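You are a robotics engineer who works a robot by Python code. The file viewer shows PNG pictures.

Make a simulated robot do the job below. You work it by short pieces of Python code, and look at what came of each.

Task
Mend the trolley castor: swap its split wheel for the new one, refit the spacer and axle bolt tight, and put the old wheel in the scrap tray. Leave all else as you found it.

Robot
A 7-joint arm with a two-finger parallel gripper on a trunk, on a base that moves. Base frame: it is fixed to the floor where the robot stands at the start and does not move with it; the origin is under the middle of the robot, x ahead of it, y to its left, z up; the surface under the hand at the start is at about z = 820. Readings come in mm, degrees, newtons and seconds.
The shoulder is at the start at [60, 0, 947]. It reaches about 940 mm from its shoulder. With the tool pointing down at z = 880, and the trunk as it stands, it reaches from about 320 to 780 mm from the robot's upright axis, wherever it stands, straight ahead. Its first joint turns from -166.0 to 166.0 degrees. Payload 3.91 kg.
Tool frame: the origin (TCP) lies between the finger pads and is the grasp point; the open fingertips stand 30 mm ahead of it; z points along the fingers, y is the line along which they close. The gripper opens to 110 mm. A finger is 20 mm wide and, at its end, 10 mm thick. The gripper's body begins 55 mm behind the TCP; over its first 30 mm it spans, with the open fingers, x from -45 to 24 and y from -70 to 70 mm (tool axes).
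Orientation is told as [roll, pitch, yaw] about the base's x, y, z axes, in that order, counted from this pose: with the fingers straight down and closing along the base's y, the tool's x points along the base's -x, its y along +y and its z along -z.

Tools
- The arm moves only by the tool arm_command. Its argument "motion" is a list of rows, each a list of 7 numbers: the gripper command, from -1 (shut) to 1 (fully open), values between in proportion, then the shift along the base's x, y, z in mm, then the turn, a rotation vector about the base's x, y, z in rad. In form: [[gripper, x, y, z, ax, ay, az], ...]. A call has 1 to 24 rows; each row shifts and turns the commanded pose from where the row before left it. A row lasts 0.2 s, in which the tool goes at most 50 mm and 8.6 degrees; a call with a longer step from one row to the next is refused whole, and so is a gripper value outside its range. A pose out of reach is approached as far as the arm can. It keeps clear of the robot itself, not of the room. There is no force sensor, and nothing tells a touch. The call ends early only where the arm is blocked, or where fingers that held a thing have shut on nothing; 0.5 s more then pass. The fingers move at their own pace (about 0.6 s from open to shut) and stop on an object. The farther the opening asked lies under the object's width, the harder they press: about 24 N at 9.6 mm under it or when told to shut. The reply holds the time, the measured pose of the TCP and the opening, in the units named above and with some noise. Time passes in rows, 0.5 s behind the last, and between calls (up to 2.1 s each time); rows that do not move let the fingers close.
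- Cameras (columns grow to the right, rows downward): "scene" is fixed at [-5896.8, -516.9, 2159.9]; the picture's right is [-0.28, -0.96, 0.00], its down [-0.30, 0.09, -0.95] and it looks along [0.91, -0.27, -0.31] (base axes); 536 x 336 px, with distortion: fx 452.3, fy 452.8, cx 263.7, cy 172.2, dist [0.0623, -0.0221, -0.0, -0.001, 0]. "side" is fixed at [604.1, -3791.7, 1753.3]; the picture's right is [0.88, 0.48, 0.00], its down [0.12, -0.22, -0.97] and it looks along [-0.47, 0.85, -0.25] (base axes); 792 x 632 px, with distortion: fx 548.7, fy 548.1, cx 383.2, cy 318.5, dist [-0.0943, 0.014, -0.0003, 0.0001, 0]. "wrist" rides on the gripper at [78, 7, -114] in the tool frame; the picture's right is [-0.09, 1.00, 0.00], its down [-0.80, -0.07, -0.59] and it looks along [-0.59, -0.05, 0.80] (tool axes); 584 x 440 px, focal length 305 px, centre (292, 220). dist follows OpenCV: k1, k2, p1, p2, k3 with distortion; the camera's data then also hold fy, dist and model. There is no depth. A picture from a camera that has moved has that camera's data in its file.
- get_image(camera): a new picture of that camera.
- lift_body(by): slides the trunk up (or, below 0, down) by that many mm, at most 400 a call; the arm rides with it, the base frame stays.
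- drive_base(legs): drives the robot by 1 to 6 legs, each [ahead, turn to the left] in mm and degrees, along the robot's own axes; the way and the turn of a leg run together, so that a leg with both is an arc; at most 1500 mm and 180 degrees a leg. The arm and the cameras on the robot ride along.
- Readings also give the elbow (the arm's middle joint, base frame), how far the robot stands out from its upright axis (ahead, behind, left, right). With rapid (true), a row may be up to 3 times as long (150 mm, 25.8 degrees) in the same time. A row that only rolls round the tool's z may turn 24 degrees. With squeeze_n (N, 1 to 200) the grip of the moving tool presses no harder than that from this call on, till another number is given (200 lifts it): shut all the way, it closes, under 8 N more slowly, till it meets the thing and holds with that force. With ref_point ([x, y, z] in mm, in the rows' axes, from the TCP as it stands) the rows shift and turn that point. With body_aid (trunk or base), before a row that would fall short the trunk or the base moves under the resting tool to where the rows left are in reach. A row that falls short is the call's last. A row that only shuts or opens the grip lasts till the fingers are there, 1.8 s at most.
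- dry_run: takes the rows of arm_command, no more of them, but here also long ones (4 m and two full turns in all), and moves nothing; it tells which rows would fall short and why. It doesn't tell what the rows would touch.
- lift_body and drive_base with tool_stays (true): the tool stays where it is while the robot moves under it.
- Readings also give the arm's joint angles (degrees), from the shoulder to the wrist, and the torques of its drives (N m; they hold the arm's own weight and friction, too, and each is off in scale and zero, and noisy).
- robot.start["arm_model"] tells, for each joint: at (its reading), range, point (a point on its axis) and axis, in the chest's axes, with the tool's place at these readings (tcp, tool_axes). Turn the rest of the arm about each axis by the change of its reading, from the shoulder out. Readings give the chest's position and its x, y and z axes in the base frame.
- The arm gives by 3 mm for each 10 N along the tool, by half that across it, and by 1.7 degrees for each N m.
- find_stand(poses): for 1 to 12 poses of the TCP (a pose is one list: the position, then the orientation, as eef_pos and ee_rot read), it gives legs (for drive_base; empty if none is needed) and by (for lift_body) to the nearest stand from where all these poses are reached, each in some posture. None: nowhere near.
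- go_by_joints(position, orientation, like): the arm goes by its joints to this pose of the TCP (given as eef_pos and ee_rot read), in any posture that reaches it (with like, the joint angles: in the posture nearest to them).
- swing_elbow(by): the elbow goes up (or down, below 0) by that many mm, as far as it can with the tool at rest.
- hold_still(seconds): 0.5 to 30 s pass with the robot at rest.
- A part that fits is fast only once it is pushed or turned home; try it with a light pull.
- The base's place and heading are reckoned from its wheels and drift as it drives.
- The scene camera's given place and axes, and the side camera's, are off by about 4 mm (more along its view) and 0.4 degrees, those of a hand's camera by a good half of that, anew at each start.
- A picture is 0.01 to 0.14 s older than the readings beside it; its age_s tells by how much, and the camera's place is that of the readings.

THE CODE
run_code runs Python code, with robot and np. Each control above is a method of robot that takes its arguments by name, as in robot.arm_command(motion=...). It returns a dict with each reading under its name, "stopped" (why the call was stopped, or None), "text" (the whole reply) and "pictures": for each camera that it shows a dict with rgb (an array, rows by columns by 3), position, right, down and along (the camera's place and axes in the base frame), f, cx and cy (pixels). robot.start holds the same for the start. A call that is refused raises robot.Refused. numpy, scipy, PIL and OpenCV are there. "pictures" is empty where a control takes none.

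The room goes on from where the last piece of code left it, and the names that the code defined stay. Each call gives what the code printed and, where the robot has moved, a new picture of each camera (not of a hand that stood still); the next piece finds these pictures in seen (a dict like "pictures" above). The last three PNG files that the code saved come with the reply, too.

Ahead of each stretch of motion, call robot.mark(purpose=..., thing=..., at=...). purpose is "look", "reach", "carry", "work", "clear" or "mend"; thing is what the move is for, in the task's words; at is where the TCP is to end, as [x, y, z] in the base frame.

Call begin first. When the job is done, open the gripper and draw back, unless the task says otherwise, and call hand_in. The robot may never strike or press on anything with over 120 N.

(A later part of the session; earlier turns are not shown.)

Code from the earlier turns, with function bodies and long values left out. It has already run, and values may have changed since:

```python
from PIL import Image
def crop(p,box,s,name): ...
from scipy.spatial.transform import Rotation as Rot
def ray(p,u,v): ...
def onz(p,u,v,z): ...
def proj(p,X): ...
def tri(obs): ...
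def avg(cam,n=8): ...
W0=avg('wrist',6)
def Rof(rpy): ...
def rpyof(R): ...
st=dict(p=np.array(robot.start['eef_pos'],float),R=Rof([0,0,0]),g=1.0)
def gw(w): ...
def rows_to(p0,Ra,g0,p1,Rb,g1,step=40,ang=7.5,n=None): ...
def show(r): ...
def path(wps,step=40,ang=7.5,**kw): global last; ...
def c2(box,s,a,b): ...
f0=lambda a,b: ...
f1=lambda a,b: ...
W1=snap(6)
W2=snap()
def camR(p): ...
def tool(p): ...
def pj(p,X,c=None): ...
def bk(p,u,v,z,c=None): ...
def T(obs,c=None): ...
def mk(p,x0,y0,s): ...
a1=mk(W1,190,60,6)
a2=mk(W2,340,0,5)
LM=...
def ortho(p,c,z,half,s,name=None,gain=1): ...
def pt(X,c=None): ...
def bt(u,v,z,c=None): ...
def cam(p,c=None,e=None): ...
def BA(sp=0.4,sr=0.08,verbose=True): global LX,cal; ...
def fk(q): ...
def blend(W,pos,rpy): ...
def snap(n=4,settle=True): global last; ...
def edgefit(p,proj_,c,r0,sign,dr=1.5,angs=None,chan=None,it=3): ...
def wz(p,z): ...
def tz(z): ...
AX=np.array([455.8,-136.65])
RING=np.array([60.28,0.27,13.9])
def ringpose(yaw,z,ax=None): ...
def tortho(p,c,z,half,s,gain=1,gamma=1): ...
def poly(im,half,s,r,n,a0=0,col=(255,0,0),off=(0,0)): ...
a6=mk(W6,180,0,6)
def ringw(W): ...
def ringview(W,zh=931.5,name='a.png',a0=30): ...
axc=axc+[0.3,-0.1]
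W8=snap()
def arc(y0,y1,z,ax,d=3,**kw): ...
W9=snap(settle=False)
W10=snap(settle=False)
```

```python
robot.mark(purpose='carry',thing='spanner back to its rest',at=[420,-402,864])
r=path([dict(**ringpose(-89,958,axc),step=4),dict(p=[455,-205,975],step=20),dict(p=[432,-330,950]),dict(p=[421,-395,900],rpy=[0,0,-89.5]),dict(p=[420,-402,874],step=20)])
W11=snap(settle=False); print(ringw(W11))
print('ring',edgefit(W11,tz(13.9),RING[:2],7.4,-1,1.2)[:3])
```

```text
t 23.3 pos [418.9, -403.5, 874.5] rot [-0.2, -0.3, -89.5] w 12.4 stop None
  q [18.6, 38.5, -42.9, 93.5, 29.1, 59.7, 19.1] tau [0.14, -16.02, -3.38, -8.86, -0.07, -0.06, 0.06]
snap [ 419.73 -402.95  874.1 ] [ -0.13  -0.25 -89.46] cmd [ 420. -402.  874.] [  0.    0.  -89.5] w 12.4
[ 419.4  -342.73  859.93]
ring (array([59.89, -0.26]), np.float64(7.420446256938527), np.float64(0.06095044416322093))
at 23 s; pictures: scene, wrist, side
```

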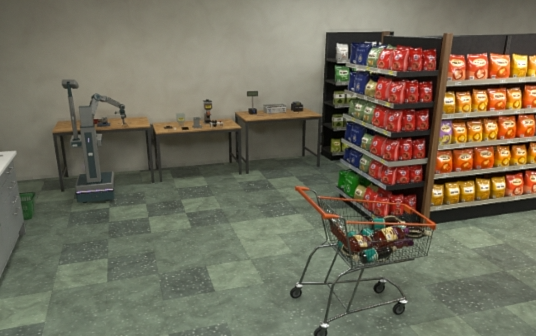

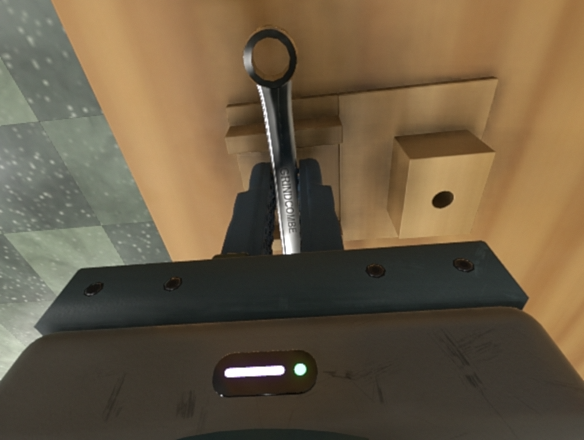

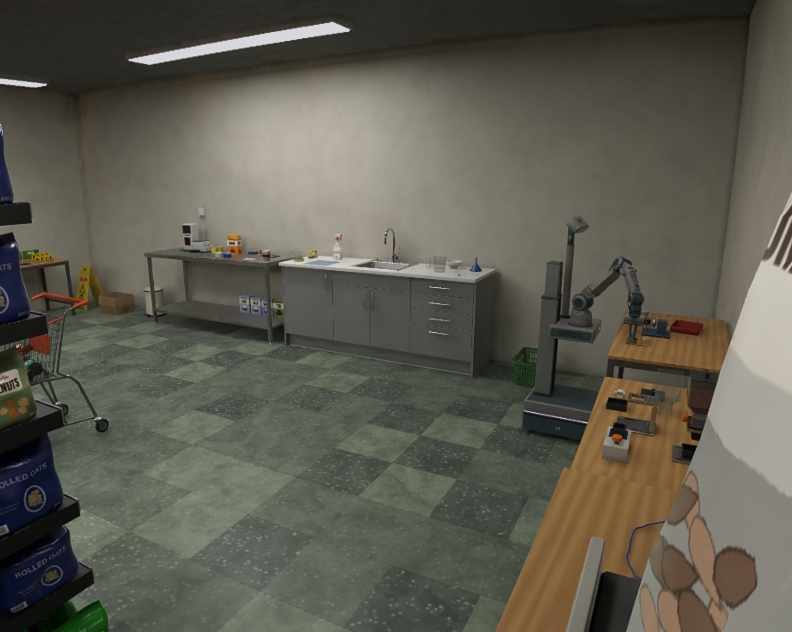

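```python
r=path([dict(p=[420.3,-401.3,863.3],step=6),dict(w=28,n=1)])
robot.mark(purpose='reach',thing='axle bolt head',at=[455.8,-136.6,955])
r=path([dict(p=[420.3,-401.3,895],step=20),dict(p=[428,-360,955],rpy=[0,0,-105]),dict(p=[445,-230,990],rpy=[0,0,-148]),dict(p=[455,-145,982],rpy=[0,0,-176]),dict(p=[*AX,967],rpy=[0,0,-179.6],step=10)])
W12=snap()
crop(W12,(200,100,380,260),6,'a.png')
print(last['text'])
```

```text
t 24.2 pos [421.4, -401.2, 863.0] rot [0.0, 0.1, -89.5] w 28.4 stop None
  q [19.1, 39.2, -42.1, 94.0, 29.9, 58.7, 18.6] tau [0.15, -16.05, -3.53, -7.84, -0.09, -0.08, -0.01]
t 28.0 pos [456.8, -137.1, 966.9] rot [-0.1, 0.1, -179.8] w 28.4 stop None
  q [-43.0, 26.3, -78.3, 111.2, 28.4, 65.9, 133.3] tau [0.06, -8.72, -3.24, -8.67, 0.04, -0.04, 0.0]
snap [ 456.18 -137.43  967.01] [  -0.13    0.11 -179.59] cmd [ 455.8  -136.65  967.  ] [   0.     0.  -179.6] w 28.4
clock: 28.5
eef_pos: [456.7, -136.8, 967.2]
ee_rot: [-0.2, 0.0, -179.6]
grip_width: 28.4
joint angles: [-43.0, 26.2, -78.3, 111.2, 28.4, 65.9, 133.2]
joint torques: [0.54, -8.65, -3.38, -8.76, -0.03, 0.07, -0.04]
elbow: [213.6, 91.5, 1283.2]
trunk travel left (down, up): [-392.0, 218.0]
robot x, y, heading: [0.1, -2.3, -0.1]
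stands out: [559.0, 250.0, 258.0, 258.0]
chest position: [-0.2, -0.1, 947.3]
chest axes: [[1.0, 0.0, 0.0], [0.0, 1.0, -0.0001], [0.0, 0.0001, 1.0]]
at 28 s; pictures: scene, wrist, side, a.png
```

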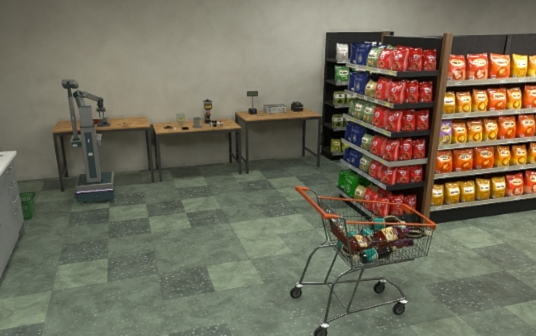

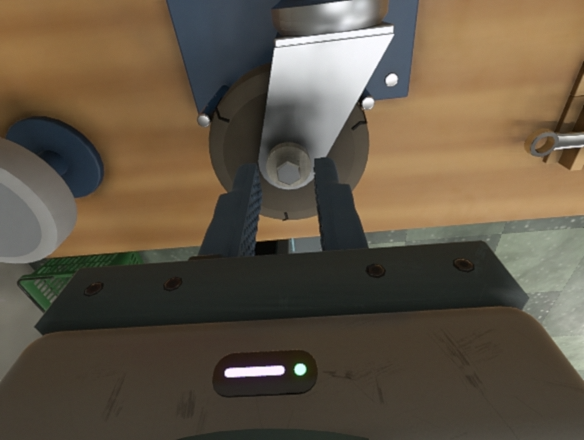

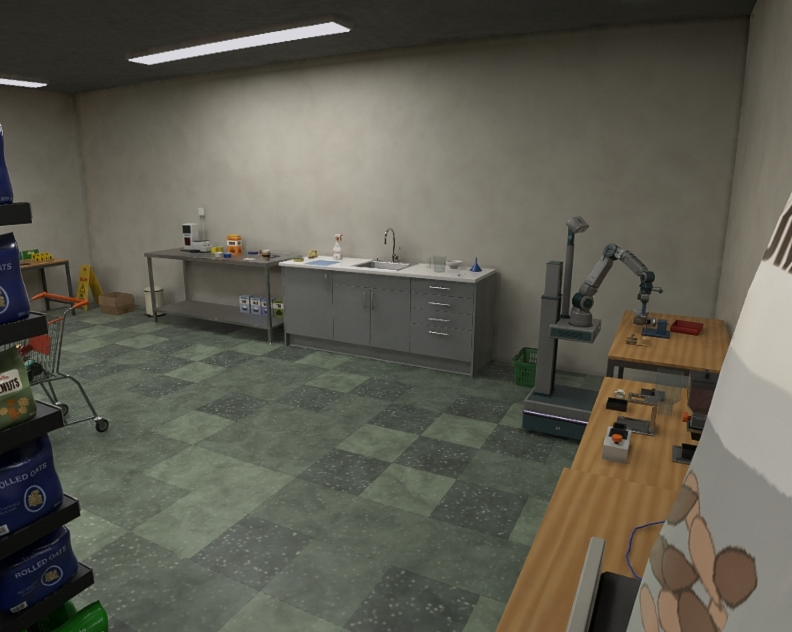

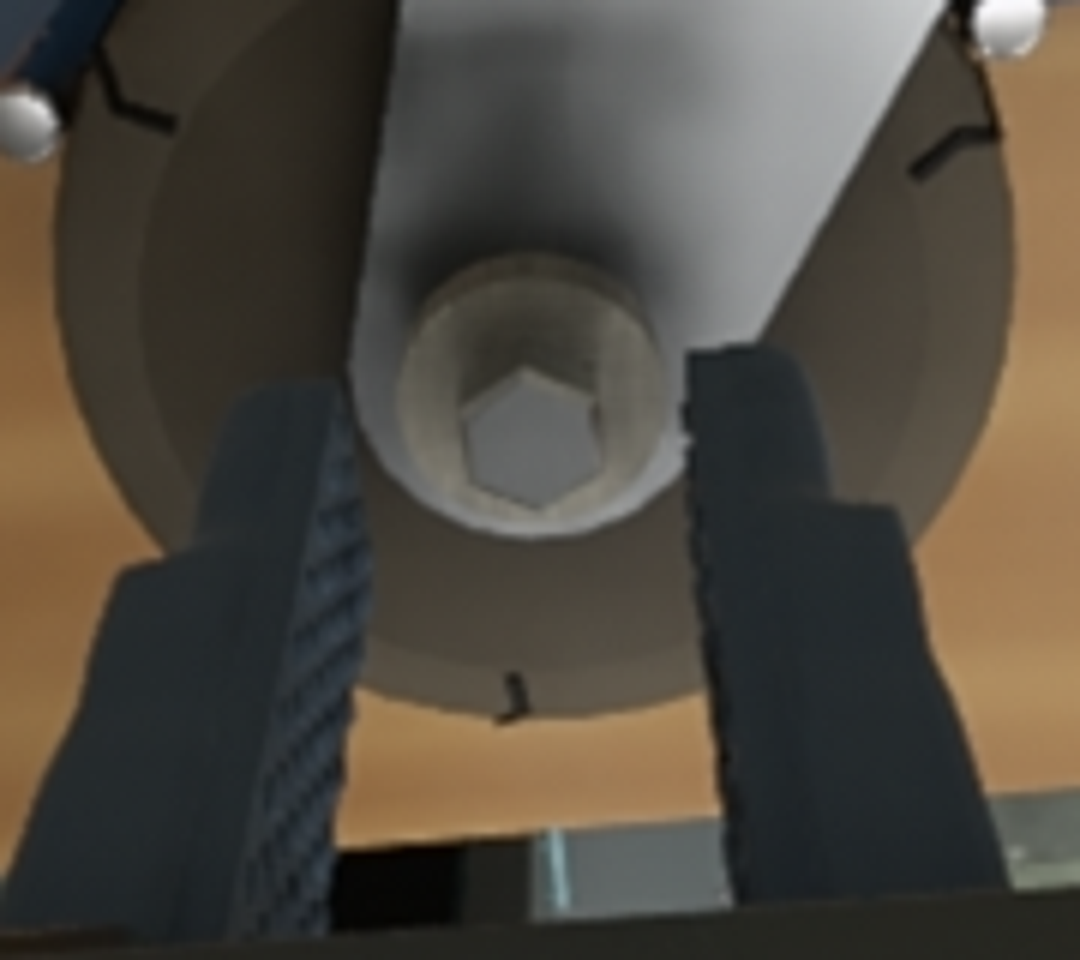

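```python
a12=mk(W12,200,100,6)
LM['cr3'].append(a12(176,127)); LM['cr1'].append(a12(513,673)); LM['pinL'].append(a12(26,131)); LM['pinR'].append(a12(1008,25))
LM['cr1'].append(a6(340,698)); LM['cr2'].append(a6(138,476))
def circ_obs(W,c,z,r,sign,dr=1.5,**k):
    c,rr,e,_=edgefit(W,wz(W,z),c,r,sign,dr,**k); print('circle',c,round(rr,2),round(e,3)); return (W,*pj(W,[*c,z]))
LM['sp']=[circ_obs(W,AX,924,13.1,-1) for W in (W0,W1,W2)]+[circ_obs(W12,bk(*a12(532,398),924)[:2],924,13.1,-1,1,chan=(1,0,-1),angs=np.arange(80,280,3))]
LM['hex']=[a12(534,447),a2(798,162),a1(549,728),a6(558,318)]
BA(0.6,0.12,True)
Image.fromarray(np.hstack([poly(ortho(W12,LX['sp'],LX['sp'][2],20,12,gain=1.6),20,12,13,60),poly(ortho(W12,LX['hex'],LX['hex'][2],20,12,gain=1.6),20,12,7.5,6)])).save('a.png')
```

```text
circle [ 455.69 -136.64] 13.19 0.15
circle [ 455.87 -136.65] 13.14 0.112
circle [ 455.76 -136.66] 13.07 0.039
circle [ 455.66 -137.99] 13.05 0.123
 view [ 310.   144.3 1186.8] [-0.01  0.02 -0.14  0.03  0.06  0.  ]
 view [ 317.4 -119.3 1182.2] [-0.14 -0.21 -0.03 -0.   -0.04  0.01]
 view [ 533.2 -144.  1081.9] [ 0.59  0.67  0.3   0.05 -0.03 -0.03]
 view [ 475.4 -134.7 1078.5] [-0.51  0.09 -0.06  0.02  0.01 -0.04]
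 view [ 354.3 -208.7 1135. ] [ 0.3  -0.69 -0.32 -0.06  0.01 -0.04]
 view [ 429.1 -328.  1065.4] [-0.15 -0.01  0.26  0.02  0.03 -0.01]
 view [ 425.5 -323.  1001.7] [-0.01  0.11 -0.01 -0.05  0.    0.03]
cal [ 1.14  3.36 -1.69 -0.04  0.03  0.02] [1.03 9.65] sd [0.5  0.32 0.64 0.1  0.13 0.1 ] cost 29.645104314511933
pinL [479.89 -88.66 903.53] [0.09 0.14 0.05]
cr1 [ 415.5  -131.01  910.29] [0.17 0.33 0.13 0.13]
cr2 [ 426.33 -109.01  910.6 ] [0.11 0.28 0.17]
cr3 [ 481.28 -105.23  910.62] [0.25 0.27 0.26 0.06]
cr4 [ 420.28 -156.97  910.79] [0.15 0.1 ]
pinR [ 482.11 -185.1   903.23] [0.18 0.46 0.2 ]
riv1 [ 477.13 -217.07  833.56] [0.1  0.08]
riv2 [ 609.53 -214.11  835.75] [0.07 0.05]
fork1 [ 518.62 -191.5   918.17] [0.17 0.4  0.1 ]
plate3 [ 625.86 -227.3   831.68] [0.22 0.14]
ring [ 419.95 -341.07  849.16] [0.12 0.17 0.14 0.05]
hole [ 500.92 -414.88  857.01] [0.12 0.19 0.19 0.15]
bt1 [ 480.88 -391.05  855.63] [0.18 0.08 0.37 0.4 ]
bt2 [ 519.65 -389.62  856.86] [0.15 0.36 0.11 0.02]
bt3 [ 482.58 -441.72  854.13] [0.28 0.11 0.52 0.49]
bb1 [ 480.92 -390.74  828.33] [0.63 0.07 0.11 0.18]
bb2 [ 520.02 -389.8   828.17] [0.46 0.25 0.29 0.18]
r1 [ 449.69 -376.27  842.51] [0.17 0.19 0.17 0.43]
r2 [ 391.25 -378.06  841.68] [0.12 0.24 0.27]
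bd1 [ 391.17 -368.    822.4 ] [0.21 0.34 0.12 0.08]
bd2 [ 528.85 -364.46  823.83] [0.1  0.28 0.23 0.34]
new [430.28  82.11 913.5 ] [0. 0.]
sp [ 455.89 -137.11  923.49] [0.17 0.08 0.02 0.13]
hex [ 455.59 -137.25  931.18] [0.29 0.04 0.19 0.29]
at 28 s; pictures: a.png
```

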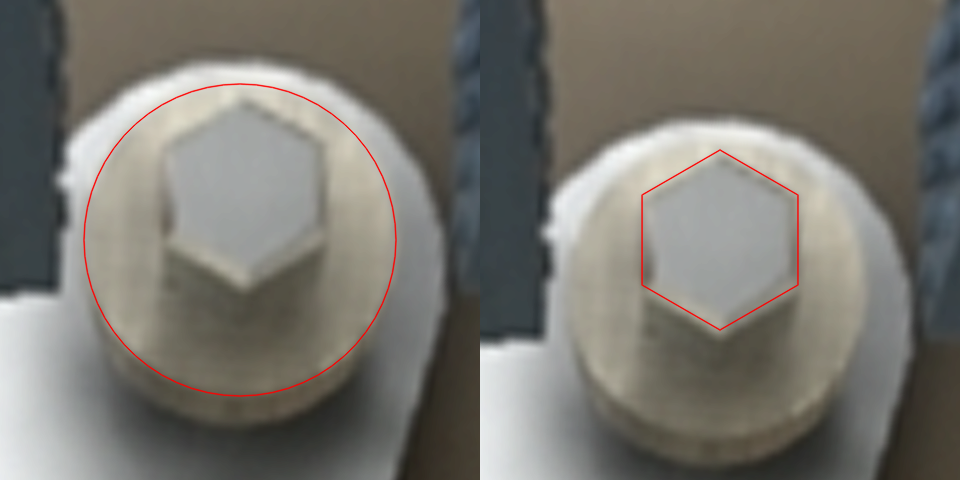

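```python
AX=np.array([455.7,-137.0])
r=path([dict(p=[*AX,954.7],w=22,step=6),dict(w=0,n=1)])
W13=snap(settle=False)
def roll(dy,dz=0,d=20,w=None,**kw):
    global last
    n=int(np.ceil(abs(dy)/d)); g=st['g'] if w is None else gw(w)
    rows=[[g,0,0,dz/n,0,0,float(np.radians(dy/n))]]*n
    for i in range(0,n,24):
        last=robot.arm_command(motion=rows[i:i+24],**kw)
        if last['stopped']:
            print('STOPPED',last['text']); st.update(p=np.array(last['eef_pos'],float),R=Rof(last['ee_rot']),g=g); return last
    st['R']=Rot.from_euler('z',dy,degrees=True).as_matrix()@st['R']; st['p']=st['p']+[0,0,dz]; st['g']=g; show(last); return last
robot.mark(purpose='work',thing='unscrew the axle bolt',at=[455.7,-137.0,955])
r=roll(60,d=15)
W14=snap(settle=False)
def pair(Ws,box=(230,120,350,240),s=5,name='a.png',gain=1.5):
    Image.fromarray(np.hstack([np.clip(np.array(Image.fromarray(W['rgb']).crop(box).resize((int((box[2]-box[0])*s),int((box[3]-box[1])*s)),Image.BICUBIC))*float(gain),0,255).astype(np.uint8) for W in Ws])).save(name)
pair([W13,W14])
```

```text
t 29.9 pos [456.4, -136.6, 954.6] rot [-0.1, 0.1, -179.7] w 13.5 stop None
  q [-42.0, 27.0, -77.0, 112.4, 29.5, 64.2, 132.3] tau [0.22, -8.85, -3.12, -7.46, -0.16, 0.49, -0.01]
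snap [ 456.34 -137.44  954.8 ] [  -0.02    0.16 -179.65] cmd [ 455.7 -137.   954.7] [   0.     0.  -179.6] w 13.5
t 31.1 pos [455.9, -136.6, 954.1] rot [0.2, -0.1, -119.5] w 13.5 stop None
  q [-33.2, 17.8, -61.5, 112.5, 18.0, 59.9, 83.2] tau [0.15, -8.12, -2.05, -9.05, -0.05, 0.19, 0.04]
snap [ 455.67 -136.6   954.09] [   0.18   -0.05 -119.46] cmd [ 455.7 -137.   954.7] [   0.     0.  -119.6] w 13.5
at 31 s; pictures: scene, wrist, side, a.png
```

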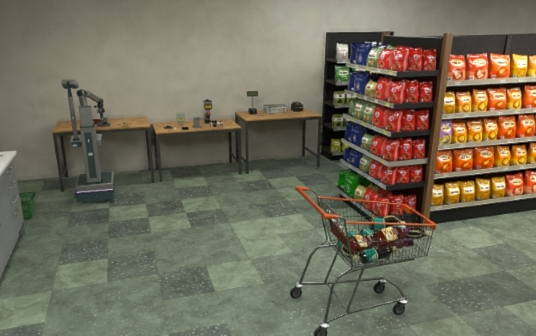

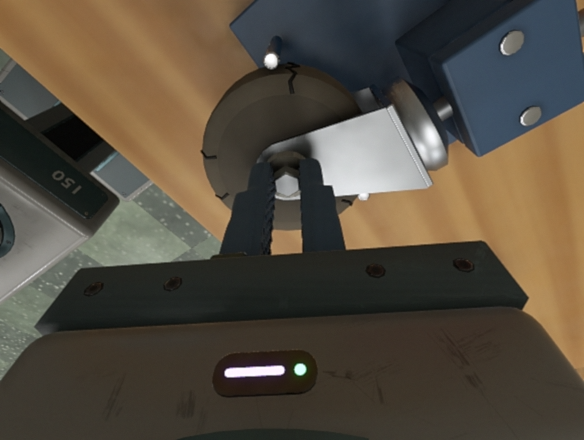

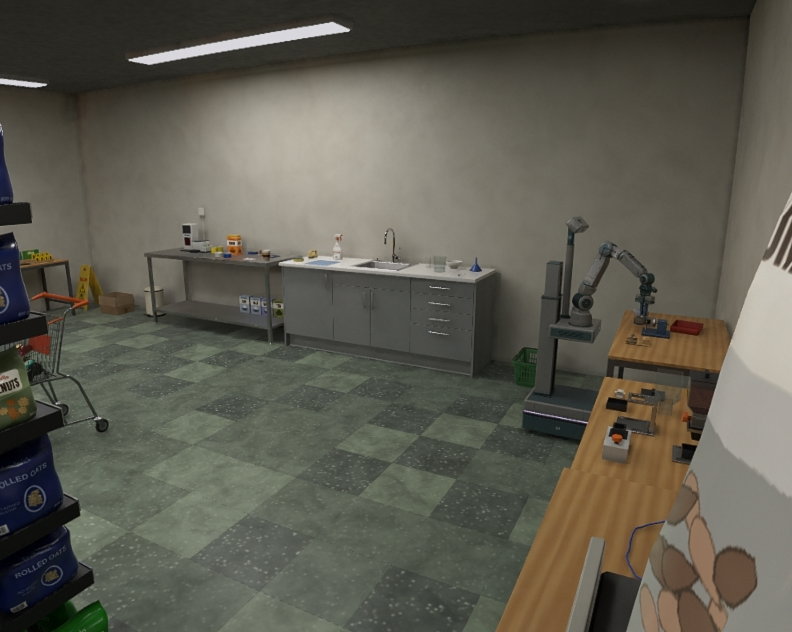

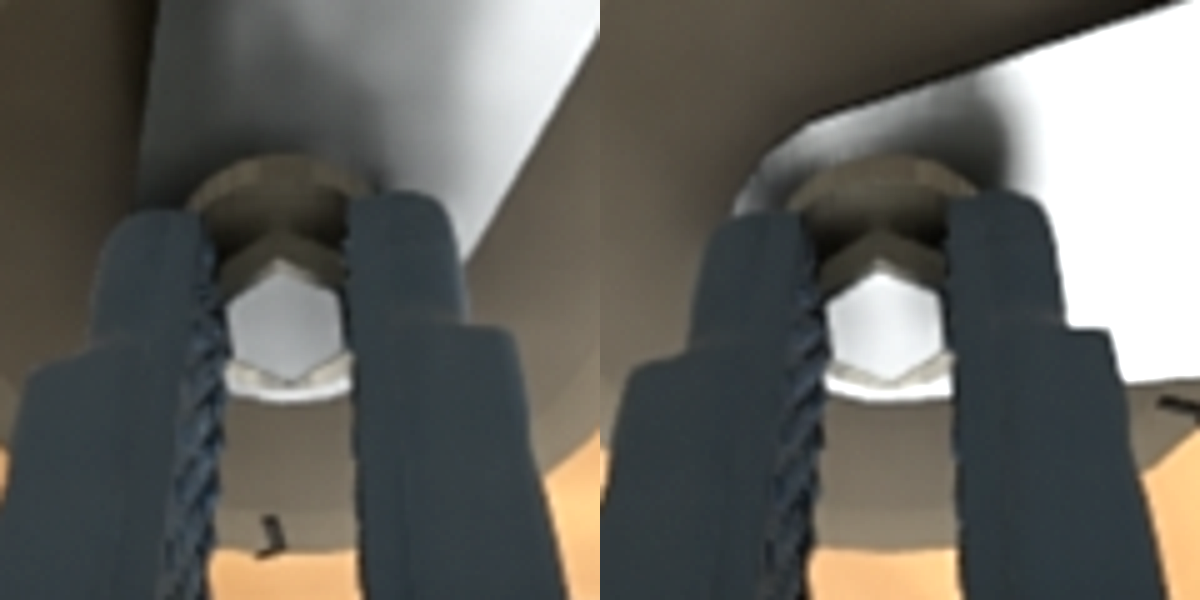

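```python
r=roll(90,dz=0.5,d=8.2)
W15=snap(settle=False); print([l for l in last['text'].split('\n') if 'allow' in l])
if last['grip_width']<14.2:
    r=roll(150,d=20)
W16=snap(settle=False); print([l for l in last['text'].split('\n') if 'allow' in l])
pair([W15,W16])
```

```text
t 33.7 pos [454.9, -137.4, 954.4] rot [0.2, 0.1, -29.4] w 13.5 stop None
  q [-19.8, 13.3, -44.6, 112.4, 11.1, 58.6, -0.4] tau [0.51, -8.5, -0.57, -9.9, 0.01, -0.59, 0.1]
snap [ 455.16 -136.87  954.64] [  0.2    0.12 -29.31] cmd [ 455.7 -137.   955.2] [  0.    0.  -29.6] w 13.5
["joints allow a turn about the tool's z of: [220.0, -180.0]"]
t 35.7 pos [456.2, -137.9, 954.4] rot [0.1, 0.2, 120.5] w 13.5 stop None
  q [1.1, 10.6, -20.1, 112.3, 4.0, 57.9, -143.5] tau [-0.48, -9.36, 1.33, -8.57, 0.53, -0.12, -0.02]
snap [ 455.53 -137.47  955.16] [  0.12   0.16 120.58] cmd [ 455.7 -137.   955.2] [  0.    0.  120.4] w 13.5
["joints allow a turn about the tool's z of: [360.0, -30.0]"]
at 36 s; pictures: scene, wrist, side, a.png
```

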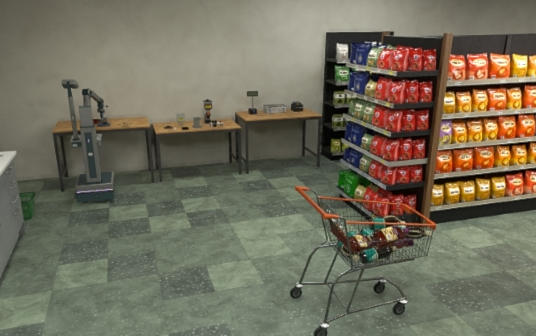

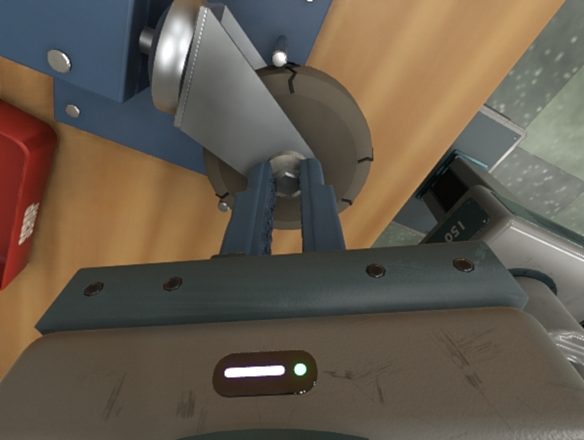

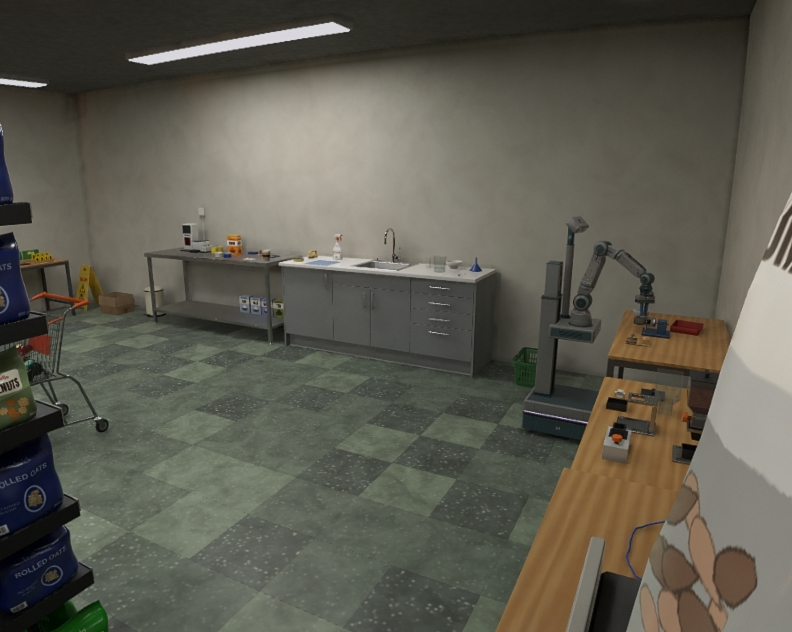

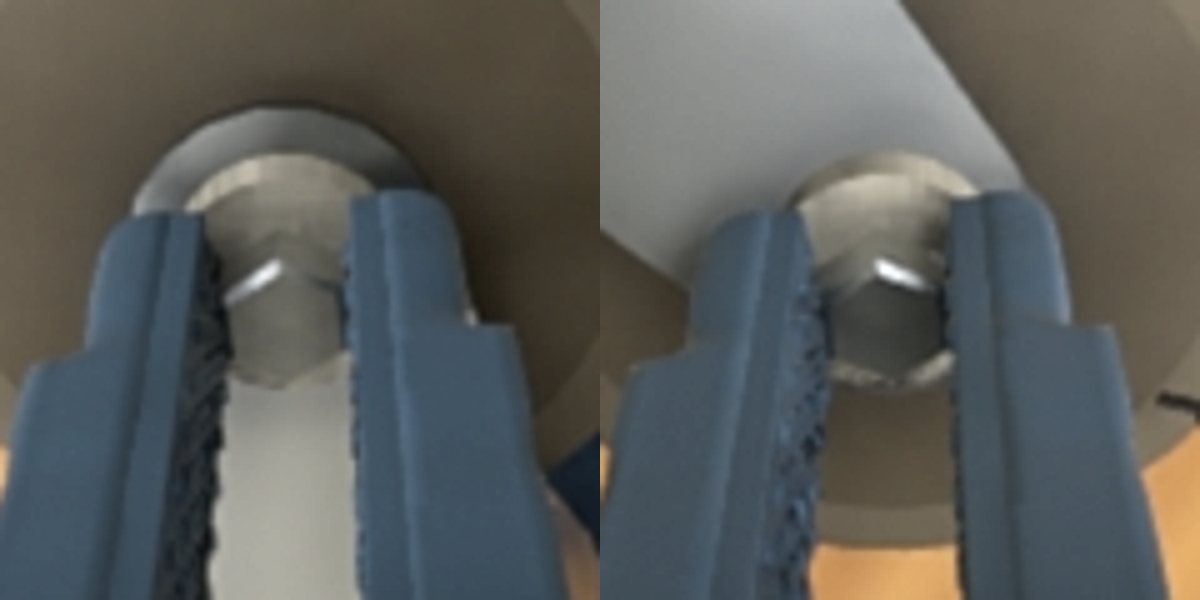

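```python
turned=360
def wheelz(W,angs=None):
    # apparent centre of the wheel's outline: tells the hand's true height against the castor
    t,R=W['tl']; c,rr,e,_=edgefit(W,tz(44.0),[0,0],48.7,0,2.5,angs=np.r_[np.arange(60,125,2),np.arange(235,300,2)]); return c,rr,e
r=path([dict(p=[*AX,958.2],n=2)])
W17=snap(settle=False)
pair([W16,W17])
```

```text
t 36.2 pos [456.2, -137.9, 954.4] rot [0.2, 0.2, 120.6] w 13.5 stop None
  q [1.1, 10.5, -20.1, 112.3, 4.0, 57.9, -143.5] tau [-0.19, -12.44, 1.04, -11.46, 0.57, 0.27, 0.03]
snap [ 455.54 -137.48  955.17] [  0.17   0.15 120.64] cmd [ 455.7 -137.   958.2] [  0.    0.  120.4] w 13.5
at 36 s; pictures: scene, wrist, side, a.png
```

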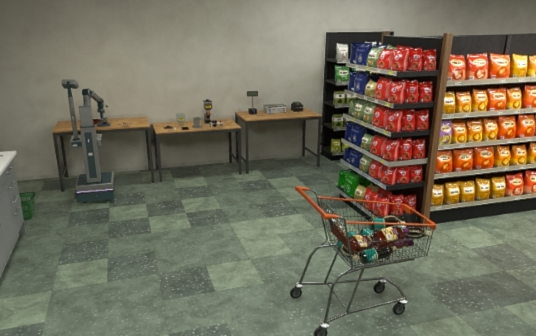

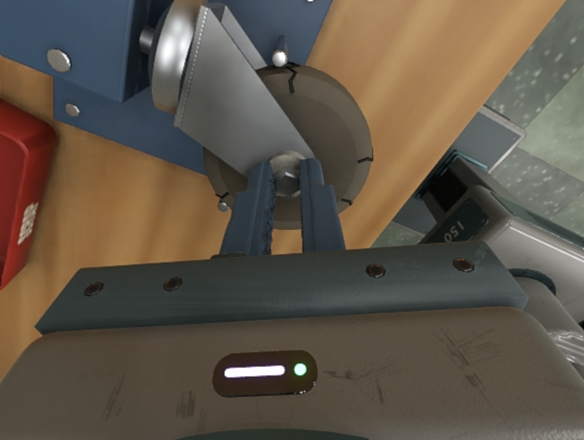

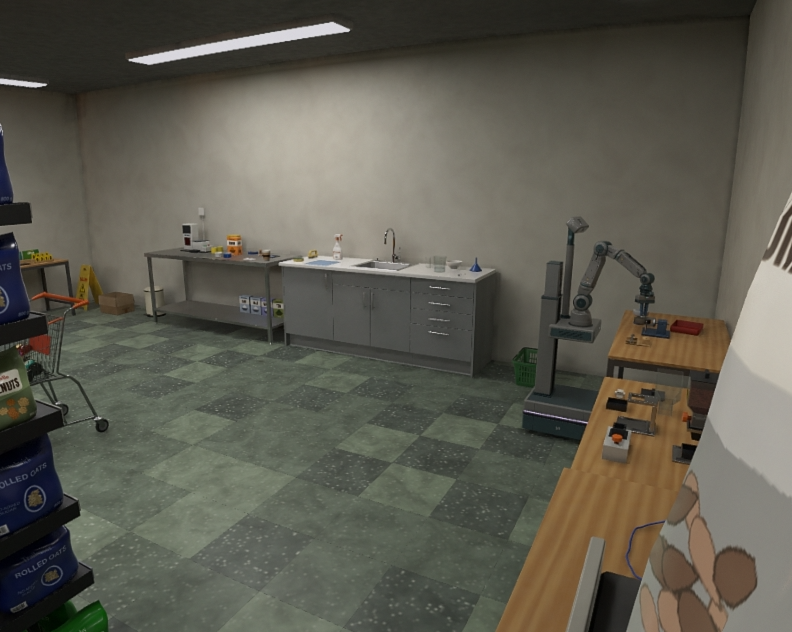

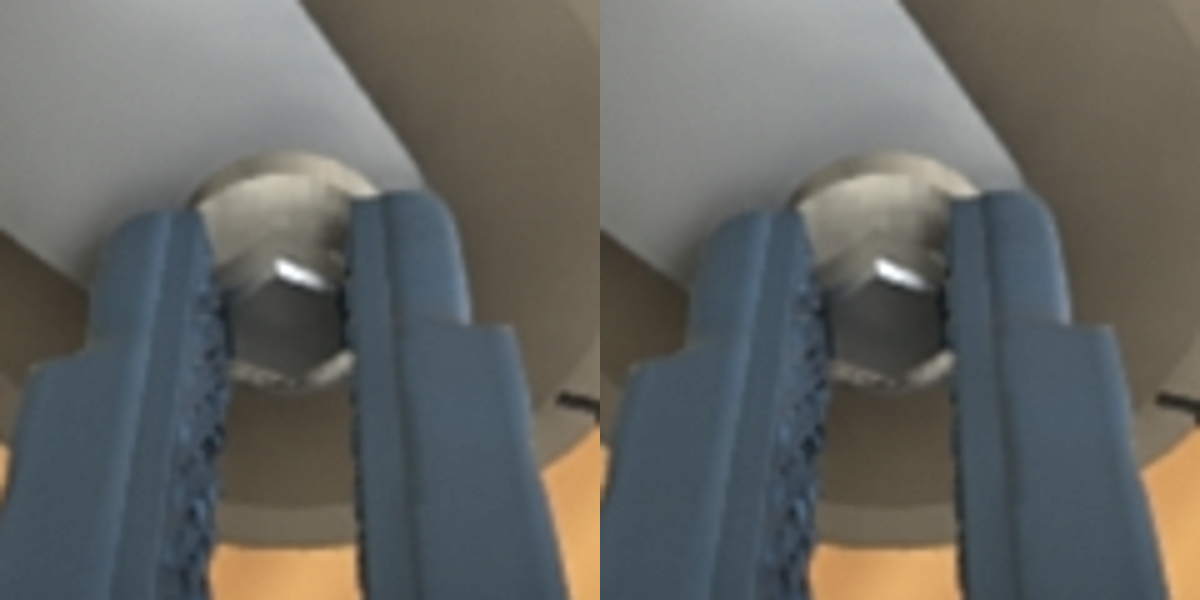

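```python
def stroke_out(z):
    global turned
    path([dict(p=[*AX,z],w=24,n=1),dict(n=1)])
    roll(-300,d=23.1)
    Wa=snap(settle=False,n=3)
    path([dict(w=0,n=1),dict(p=[*AX,z+2.0],n=1)]); z0=last['eef_pos'][2]
    roll(300,d=21.5); turned+=300
    path([dict(p=[*AX,z+3.7],n=1)])
    Wb=snap(settle=False,n=3); print('turned',turned,'rise',last['eef_pos'][2]-z0)
    return Wa,Wb
Wa,Wb=stroke_out(955.4)
pair([Wa,Wb])
```

```text
t 37.0 pos [456.5, -135.1, 954.8] rot [0.2, 0.1, 120.2] w 23.5 stop None
  q [0.9, 10.6, -20.1, 112.3, 4.1, 57.8, -143.0] tau [0.58, -9.92, -0.11, -9.34, 0.02, 0.1, 0.03]
t 40.2 pos [456.2, -135.6, 954.9] rot [-0.3, 0.1, -179.9] w 23.5 stop None
  q [-41.9, 26.9, -77.0, 112.3, 29.5, 64.5, 132.7] tau [0.13, -8.74, -3.39, -8.45, -0.16, -0.09, -0.01]
snap [ 456.5  -135.9   955.06] [  -0.26    0.09 -179.87] cmd [ 455.7 -137.   955.4] [   0.     0.  -179.6] w 23.5
t 41.0 pos [456.3, -136.1, 955.1] rot [-0.2, 0.0, -179.9] w 13.8 stop None
  q [-41.8, 26.9, -77.0, 112.3, 29.4, 64.4, 132.7] tau [-0.34, -9.88, -4.2, -10.74, -0.03, 0.2, 0.01]
t 44.2 pos [455.9, -137.1, 954.5] rot [0.3, 0.1, 120.5] w 13.8 stop None
  q [0.5, 10.5, -20.7, 112.1, 4.1, 58.2, -143.4] tau [-0.69, -11.56, 0.63, -10.53, 0.44, 0.03, 0.03]
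t 44.6 pos [455.9, -137.1, 954.6] rot [0.3, 0.0, 120.5] w 13.8 stop None
  q [0.5, 10.5, -20.7, 112.1, 4.0, 58.2, -143.4] tau [-0.41, -12.99, 1.04, -12.37, 0.58, 0.05, 0.0]
snap [ 455.53 -137.87  955.5 ] [  0.27   0.03 120.47] cmd [ 455.7 -137.   959.1] [  0.    0.  120.4] w 13.8
turned 660 rise -0.5
at 45 s; pictures: scene, wrist, side, a.png
```

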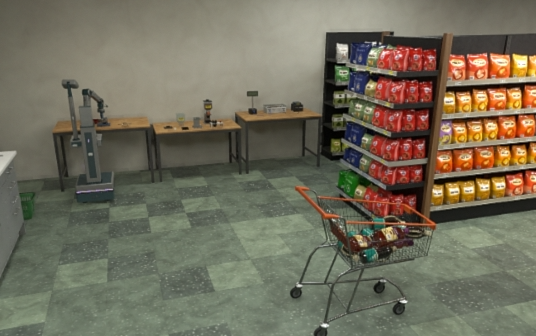

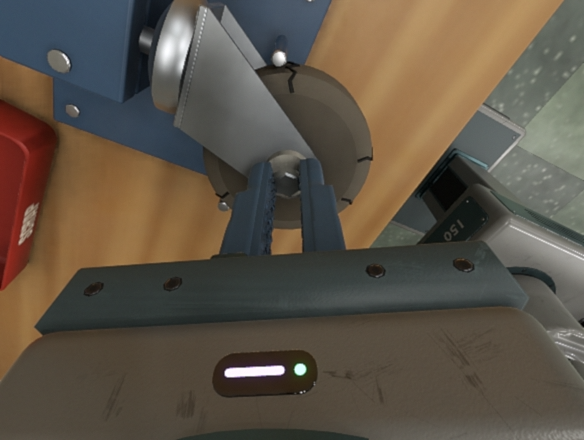

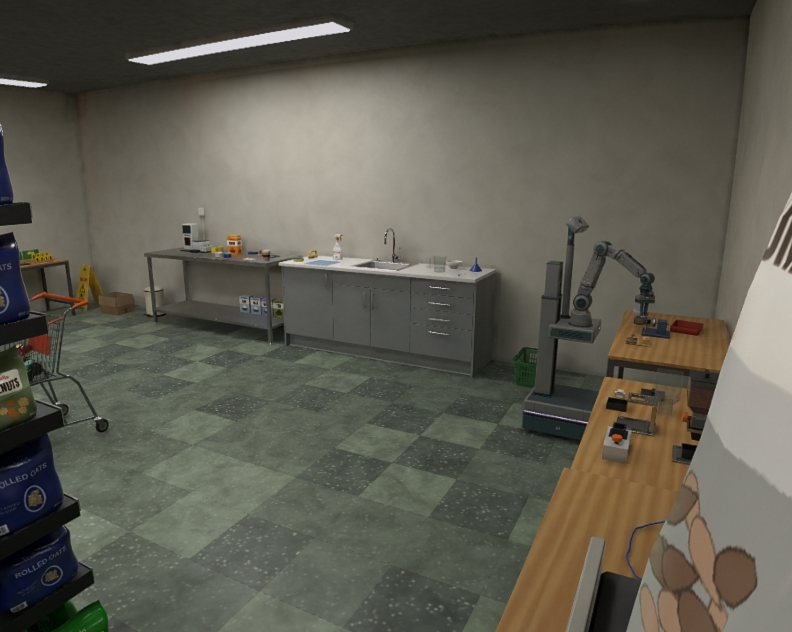

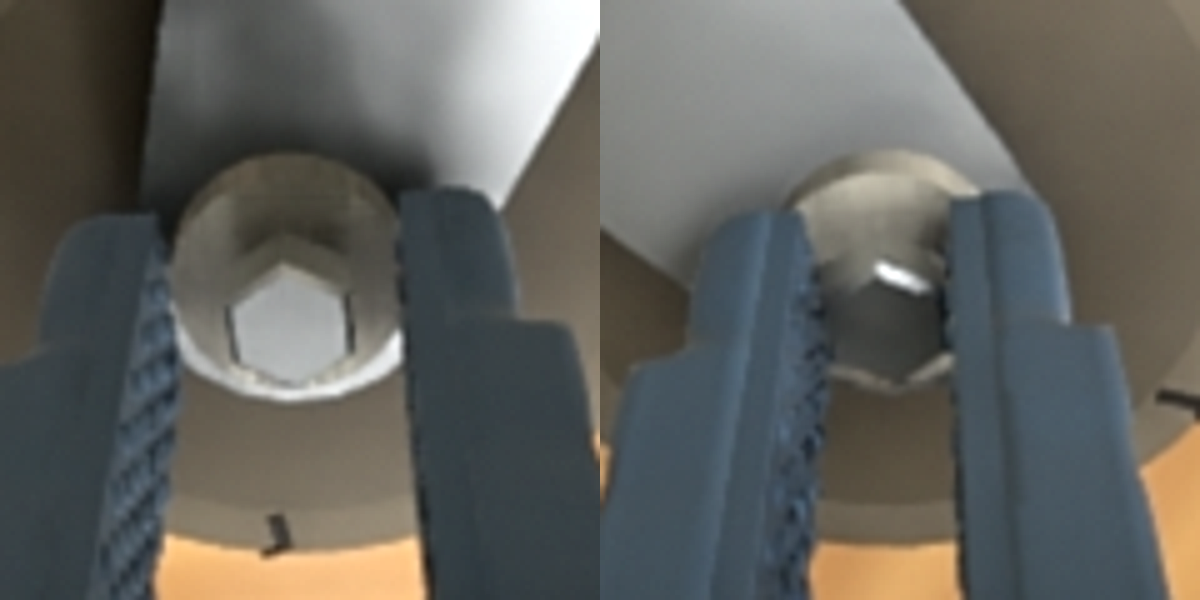

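```python
W18,W19=Wa,Wb
Wa,Wb=stroke_out(956.0)
pair([Wa,Wb])
```

```text
t 45.3 pos [456.8, -135.7, 955.4] rot [0.3, 0.1, 120.6] w 23.6 stop None
  q [0.4, 10.6, -20.6, 112.1, 4.1, 58.2, -143.4] tau [0.52, -9.72, -0.11, -9.13, 0.05, 0.11, 0.07]
t 48.3 pos [456.8, -135.7, 954.9] rot [-0.2, 0.0, -179.8] w 23.6 stop None
  q [-41.6, 26.3, -76.2, 112.1, 28.6, 64.3, 133.5] tau [0.48, -9.02, -2.93, -8.35, -0.05, 0.01, -0.05]
snap [ 456.07 -136.46  954.75] [  -0.14   -0.03 -179.8 ] cmd [ 455.7 -137.   956. ] [   0.     0.  -179.6] w 23.6
t 49.2 pos [454.2, -137.3, 954.7] rot [-0.2, 0.0, -179.8] w 13.7 stop None
  q [-41.7, 26.2, -76.3, 112.2, 28.5, 64.2, 133.4] tau [-0.1, -9.8, -3.66, -9.81, -0.23, 1.0, 0.0]
t 52.5 pos [455.4, -137.1, 956.6] rot [0.2, 0.1, 120.5] w 13.7 stop None
  q [0.8, 10.4, -20.3, 112.2, 3.9, 58.1, -143.3] tau [-0.31, -11.28, 1.37, -10.36, 0.71, -0.13, -0.03]
t 52.8 pos [455.4, -137.1, 956.6] rot [0.2, 0.1, 120.5] w 13.7 stop None
  q [0.9, 10.4, -20.3, 112.1, 3.9, 58.2, -143.4] tau [-0.56, -12.35, 0.94, -12.02, 0.55, 0.14, 0.06]
snap [ 455.34 -137.08  956.69] [  0.19   0.13 120.58] cmd [ 455.7 -137.   959.7] [  0.    0.  120.4] w 13.7
turned 960 rise 1.8999999999999773
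at 53 s; pictures: scene, wrist, side, a.png
```

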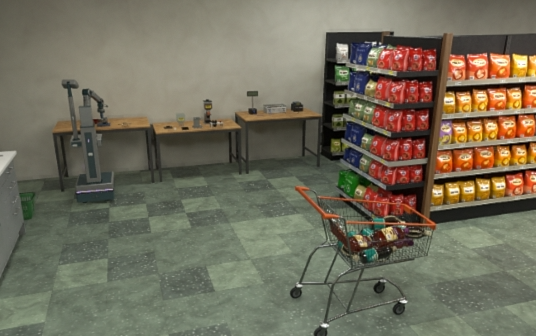

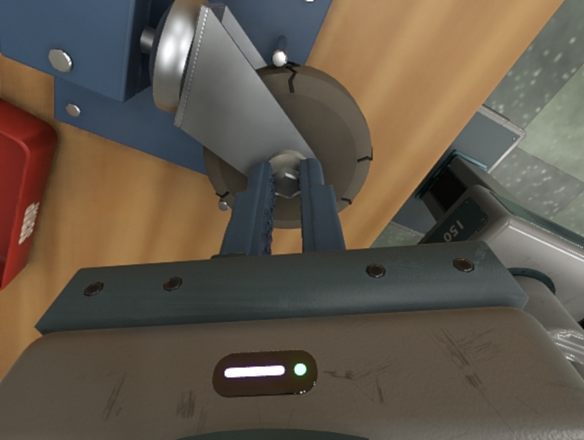

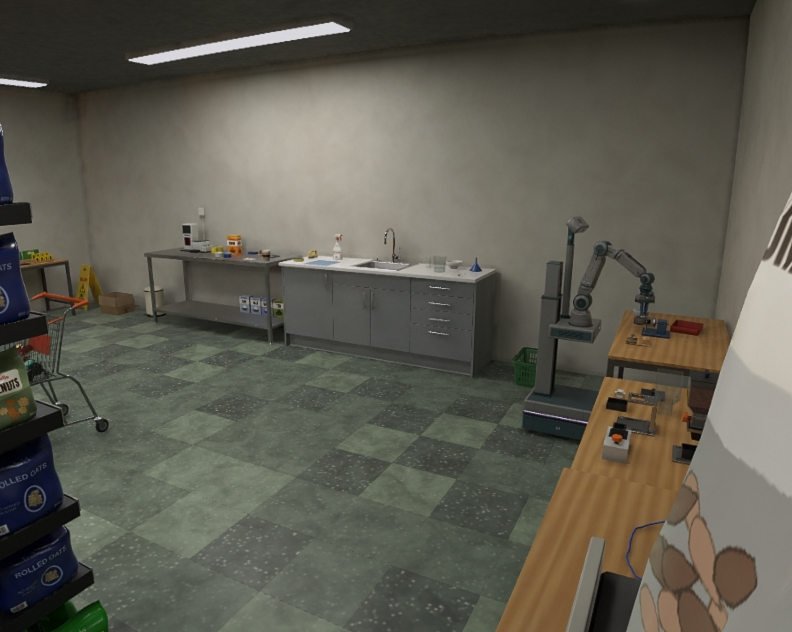

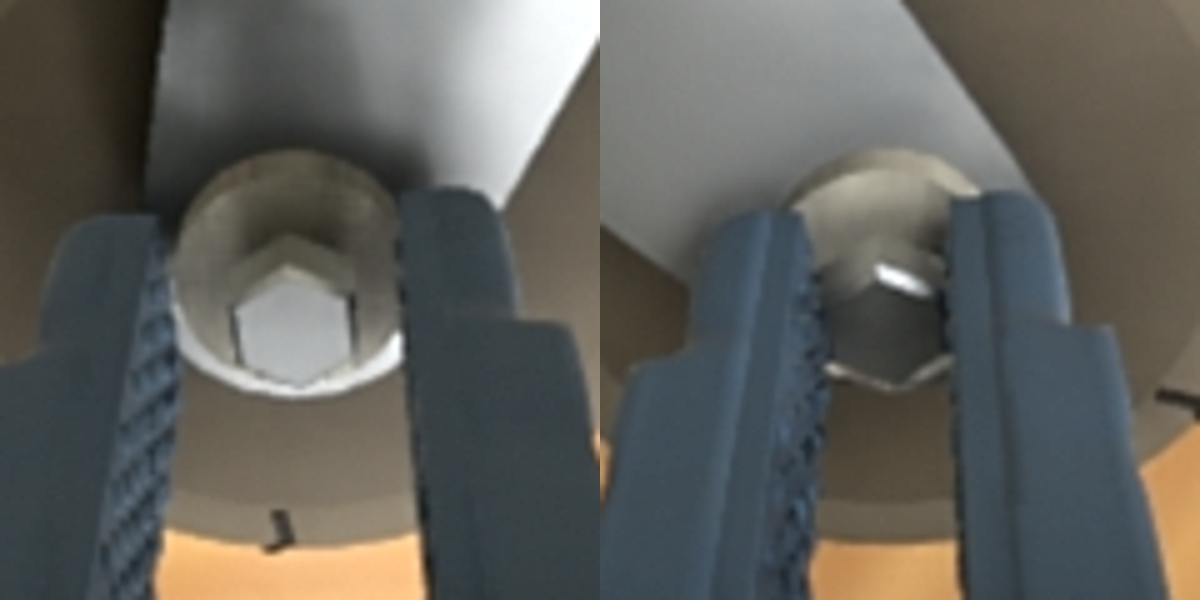

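```python
W20,W21=Wa,Wb
Wa,Wb=stroke_out(956.3)
pair([Wa,Wb])
```

```text
t 53.6 pos [454.9, -136.4, 955.5] rot [0.0, 0.2, 120.6] w 23.8 stop None
  q [0.8, 10.3, -20.2, 112.4, 4.1, 57.9, -143.4] tau [0.53, -9.93, -0.27, -9.31, 0.02, 0.11, 0.03]
t 56.7 pos [455.1, -136.5, 955.5] rot [0.1, -0.2, -179.9] w 23.8 stop None
  q [-41.9, 26.4, -76.4, 112.3, 28.5, 64.2, 133.7] tau [0.06, -9.05, -3.04, -8.31, -0.06, 0.02, 0.02]
snap [ 455.33 -136.3   955.26] [   0.15   -0.15 -179.92] cmd [ 455.7 -137.   956.3] [   0.     0.  -179.6] w 23.8
t 57.5 pos [455.1, -136.7, 955.6] rot [0.3, -0.2, 179.9] w 13.6 stop None
  q [-41.9, 26.4, -76.5, 112.2, 28.4, 64.1, 133.8] tau [-0.6, -9.95, -3.58, -10.86, 0.53, 0.55, 0.03]
t 60.8 pos [455.8, -137.0, 957.0] rot [0.0, 0.2, 120.2] w 13.6 stop None
  q [0.4, 10.3, -20.8, 112.3, 4.1, 58.0, -143.2] tau [-0.56, -11.17, 1.2, -11.07, 0.39, 0.11, -0.08]
t 61.3 pos [455.8, -136.9, 957.0] rot [0.1, 0.2, 120.3] w 13.6 stop None
  q [0.4, 10.2, -20.8, 112.3, 4.0, 58.0, -143.3] tau [-0.35, -13.11, 1.1, -12.79, 0.44, 0.15, -0.01]
snap [ 455.18 -136.97  956.66] [  0.11   0.24 120.35] cmd [ 455.7 -137.   960. ] [  0.    0.  120.4] w 13.6
turned 1260 rise 1.3999999999999773
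at 61 s; pictures: scene, wrist, side, a.png
```

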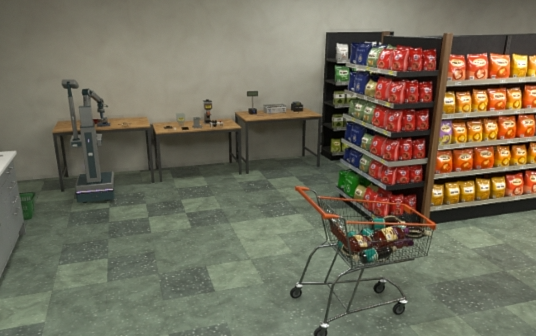

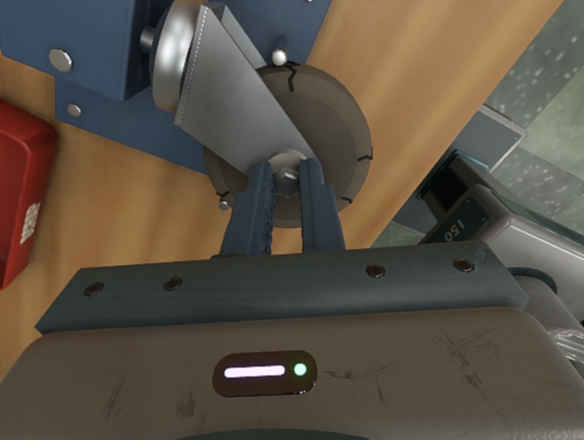

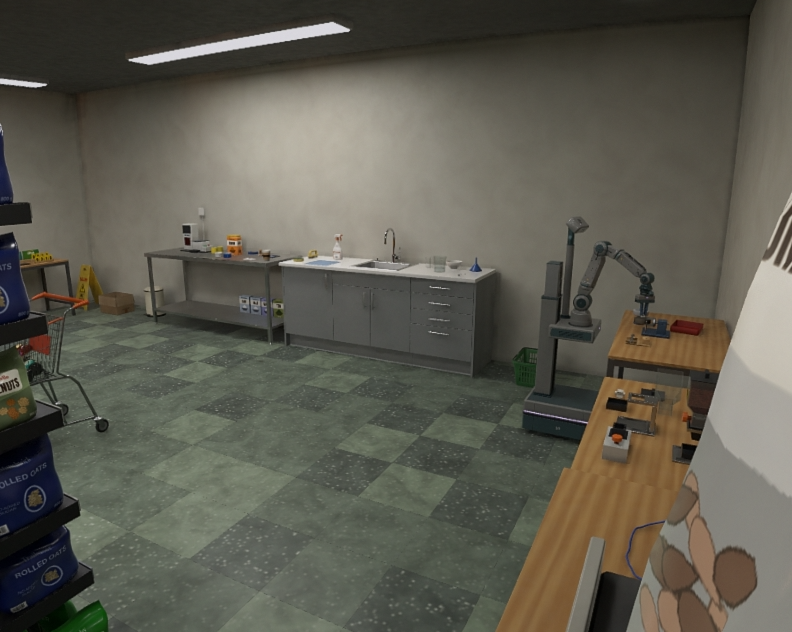

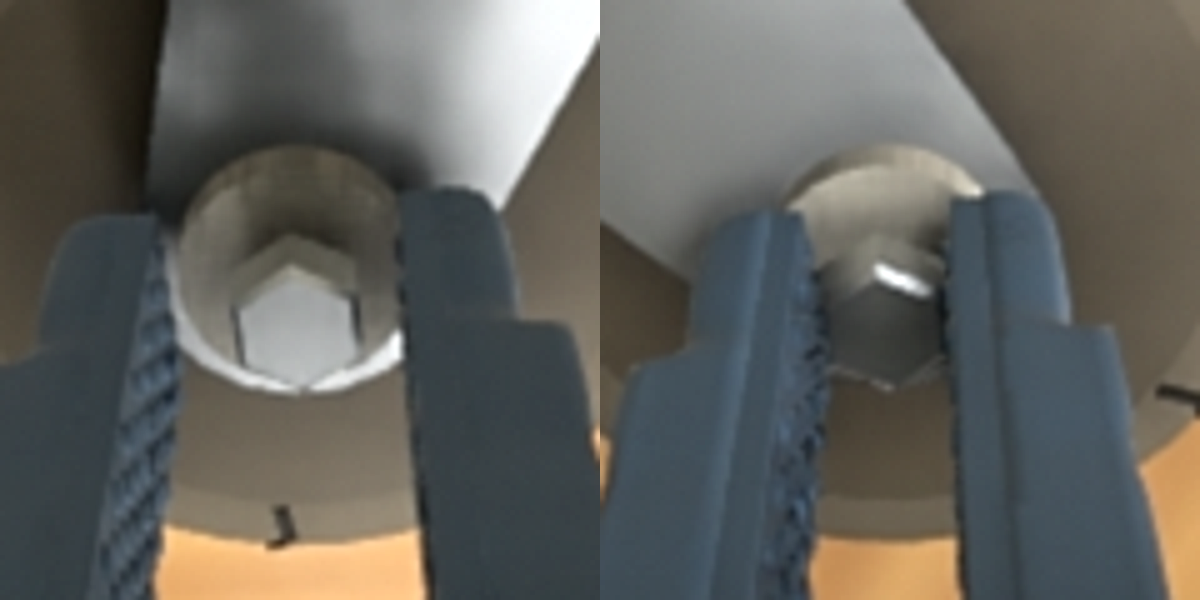

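```python
W22,W23=Wa,Wb
Wa,Wb=stroke_out(957.2)
pair([Wa,Wb])
```

```text
t 62.2 pos [455.9, -135.2, 957.6] rot [-0.2, 0.0, 120.6] w 23.9 stop None
  q [0.5, 10.3, -20.7, 112.2, 4.5, 58.1, -143.8] tau [0.42, -10.36, -0.27, -9.36, 0.03, 0.06, 0.01]
t 65.2 pos [456.1, -136.6, 956.3] rot [-0.2, 0.2, -179.9] w 23.9 stop None
  q [-41.6, 25.9, -76.1, 112.2, 28.4, 64.1, 133.6] tau [0.42, -7.83, -2.92, -8.97, 0.1, 0.14, 0.01]
snap [ 456.1  -136.59  956.63] [  -0.2     0.24 -179.89] cmd [ 455.7 -137.   957.2] [   0.     0.  -179.6] w 23.9
t 66.0 pos [456.3, -136.7, 956.2] rot [-0.1, 0.2, -180.0] w 13.7 stop None
  q [-41.6, 25.9, -76.1, 112.2, 28.4, 64.1, 133.6] tau [-0.25, -9.69, -4.05, -10.47, 0.12, 0.02, 0.04]
t 69.3 pos [457.1, -136.7, 959.2] rot [0.2, 0.1, 120.2] w 13.7 stop None
  q [0.1, 10.3, -21.2, 112.1, 4.1, 58.3, -143.3] tau [-0.42, -10.83, 0.87, -11.43, 0.45, -0.08, 0.04]
t 69.8 pos [457.1, -136.7, 959.2] rot [0.3, 0.1, 120.2] w 13.7 stop None
  q [0.1, 10.3, -21.2, 112.0, 4.1, 58.4, -143.3] tau [-0.25, -13.26, 0.79, -13.02, 0.47, 0.01, 0.02]
snap [ 455.84 -137.26  958.2 ] [  0.27   0.08 120.24] cmd [ 455.7 -137.   960.9] [  0.    0.  120.4] w 13.7
turned 1560 rise 3.0
at 70 s; pictures: scene, wrist, side, a.png
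```

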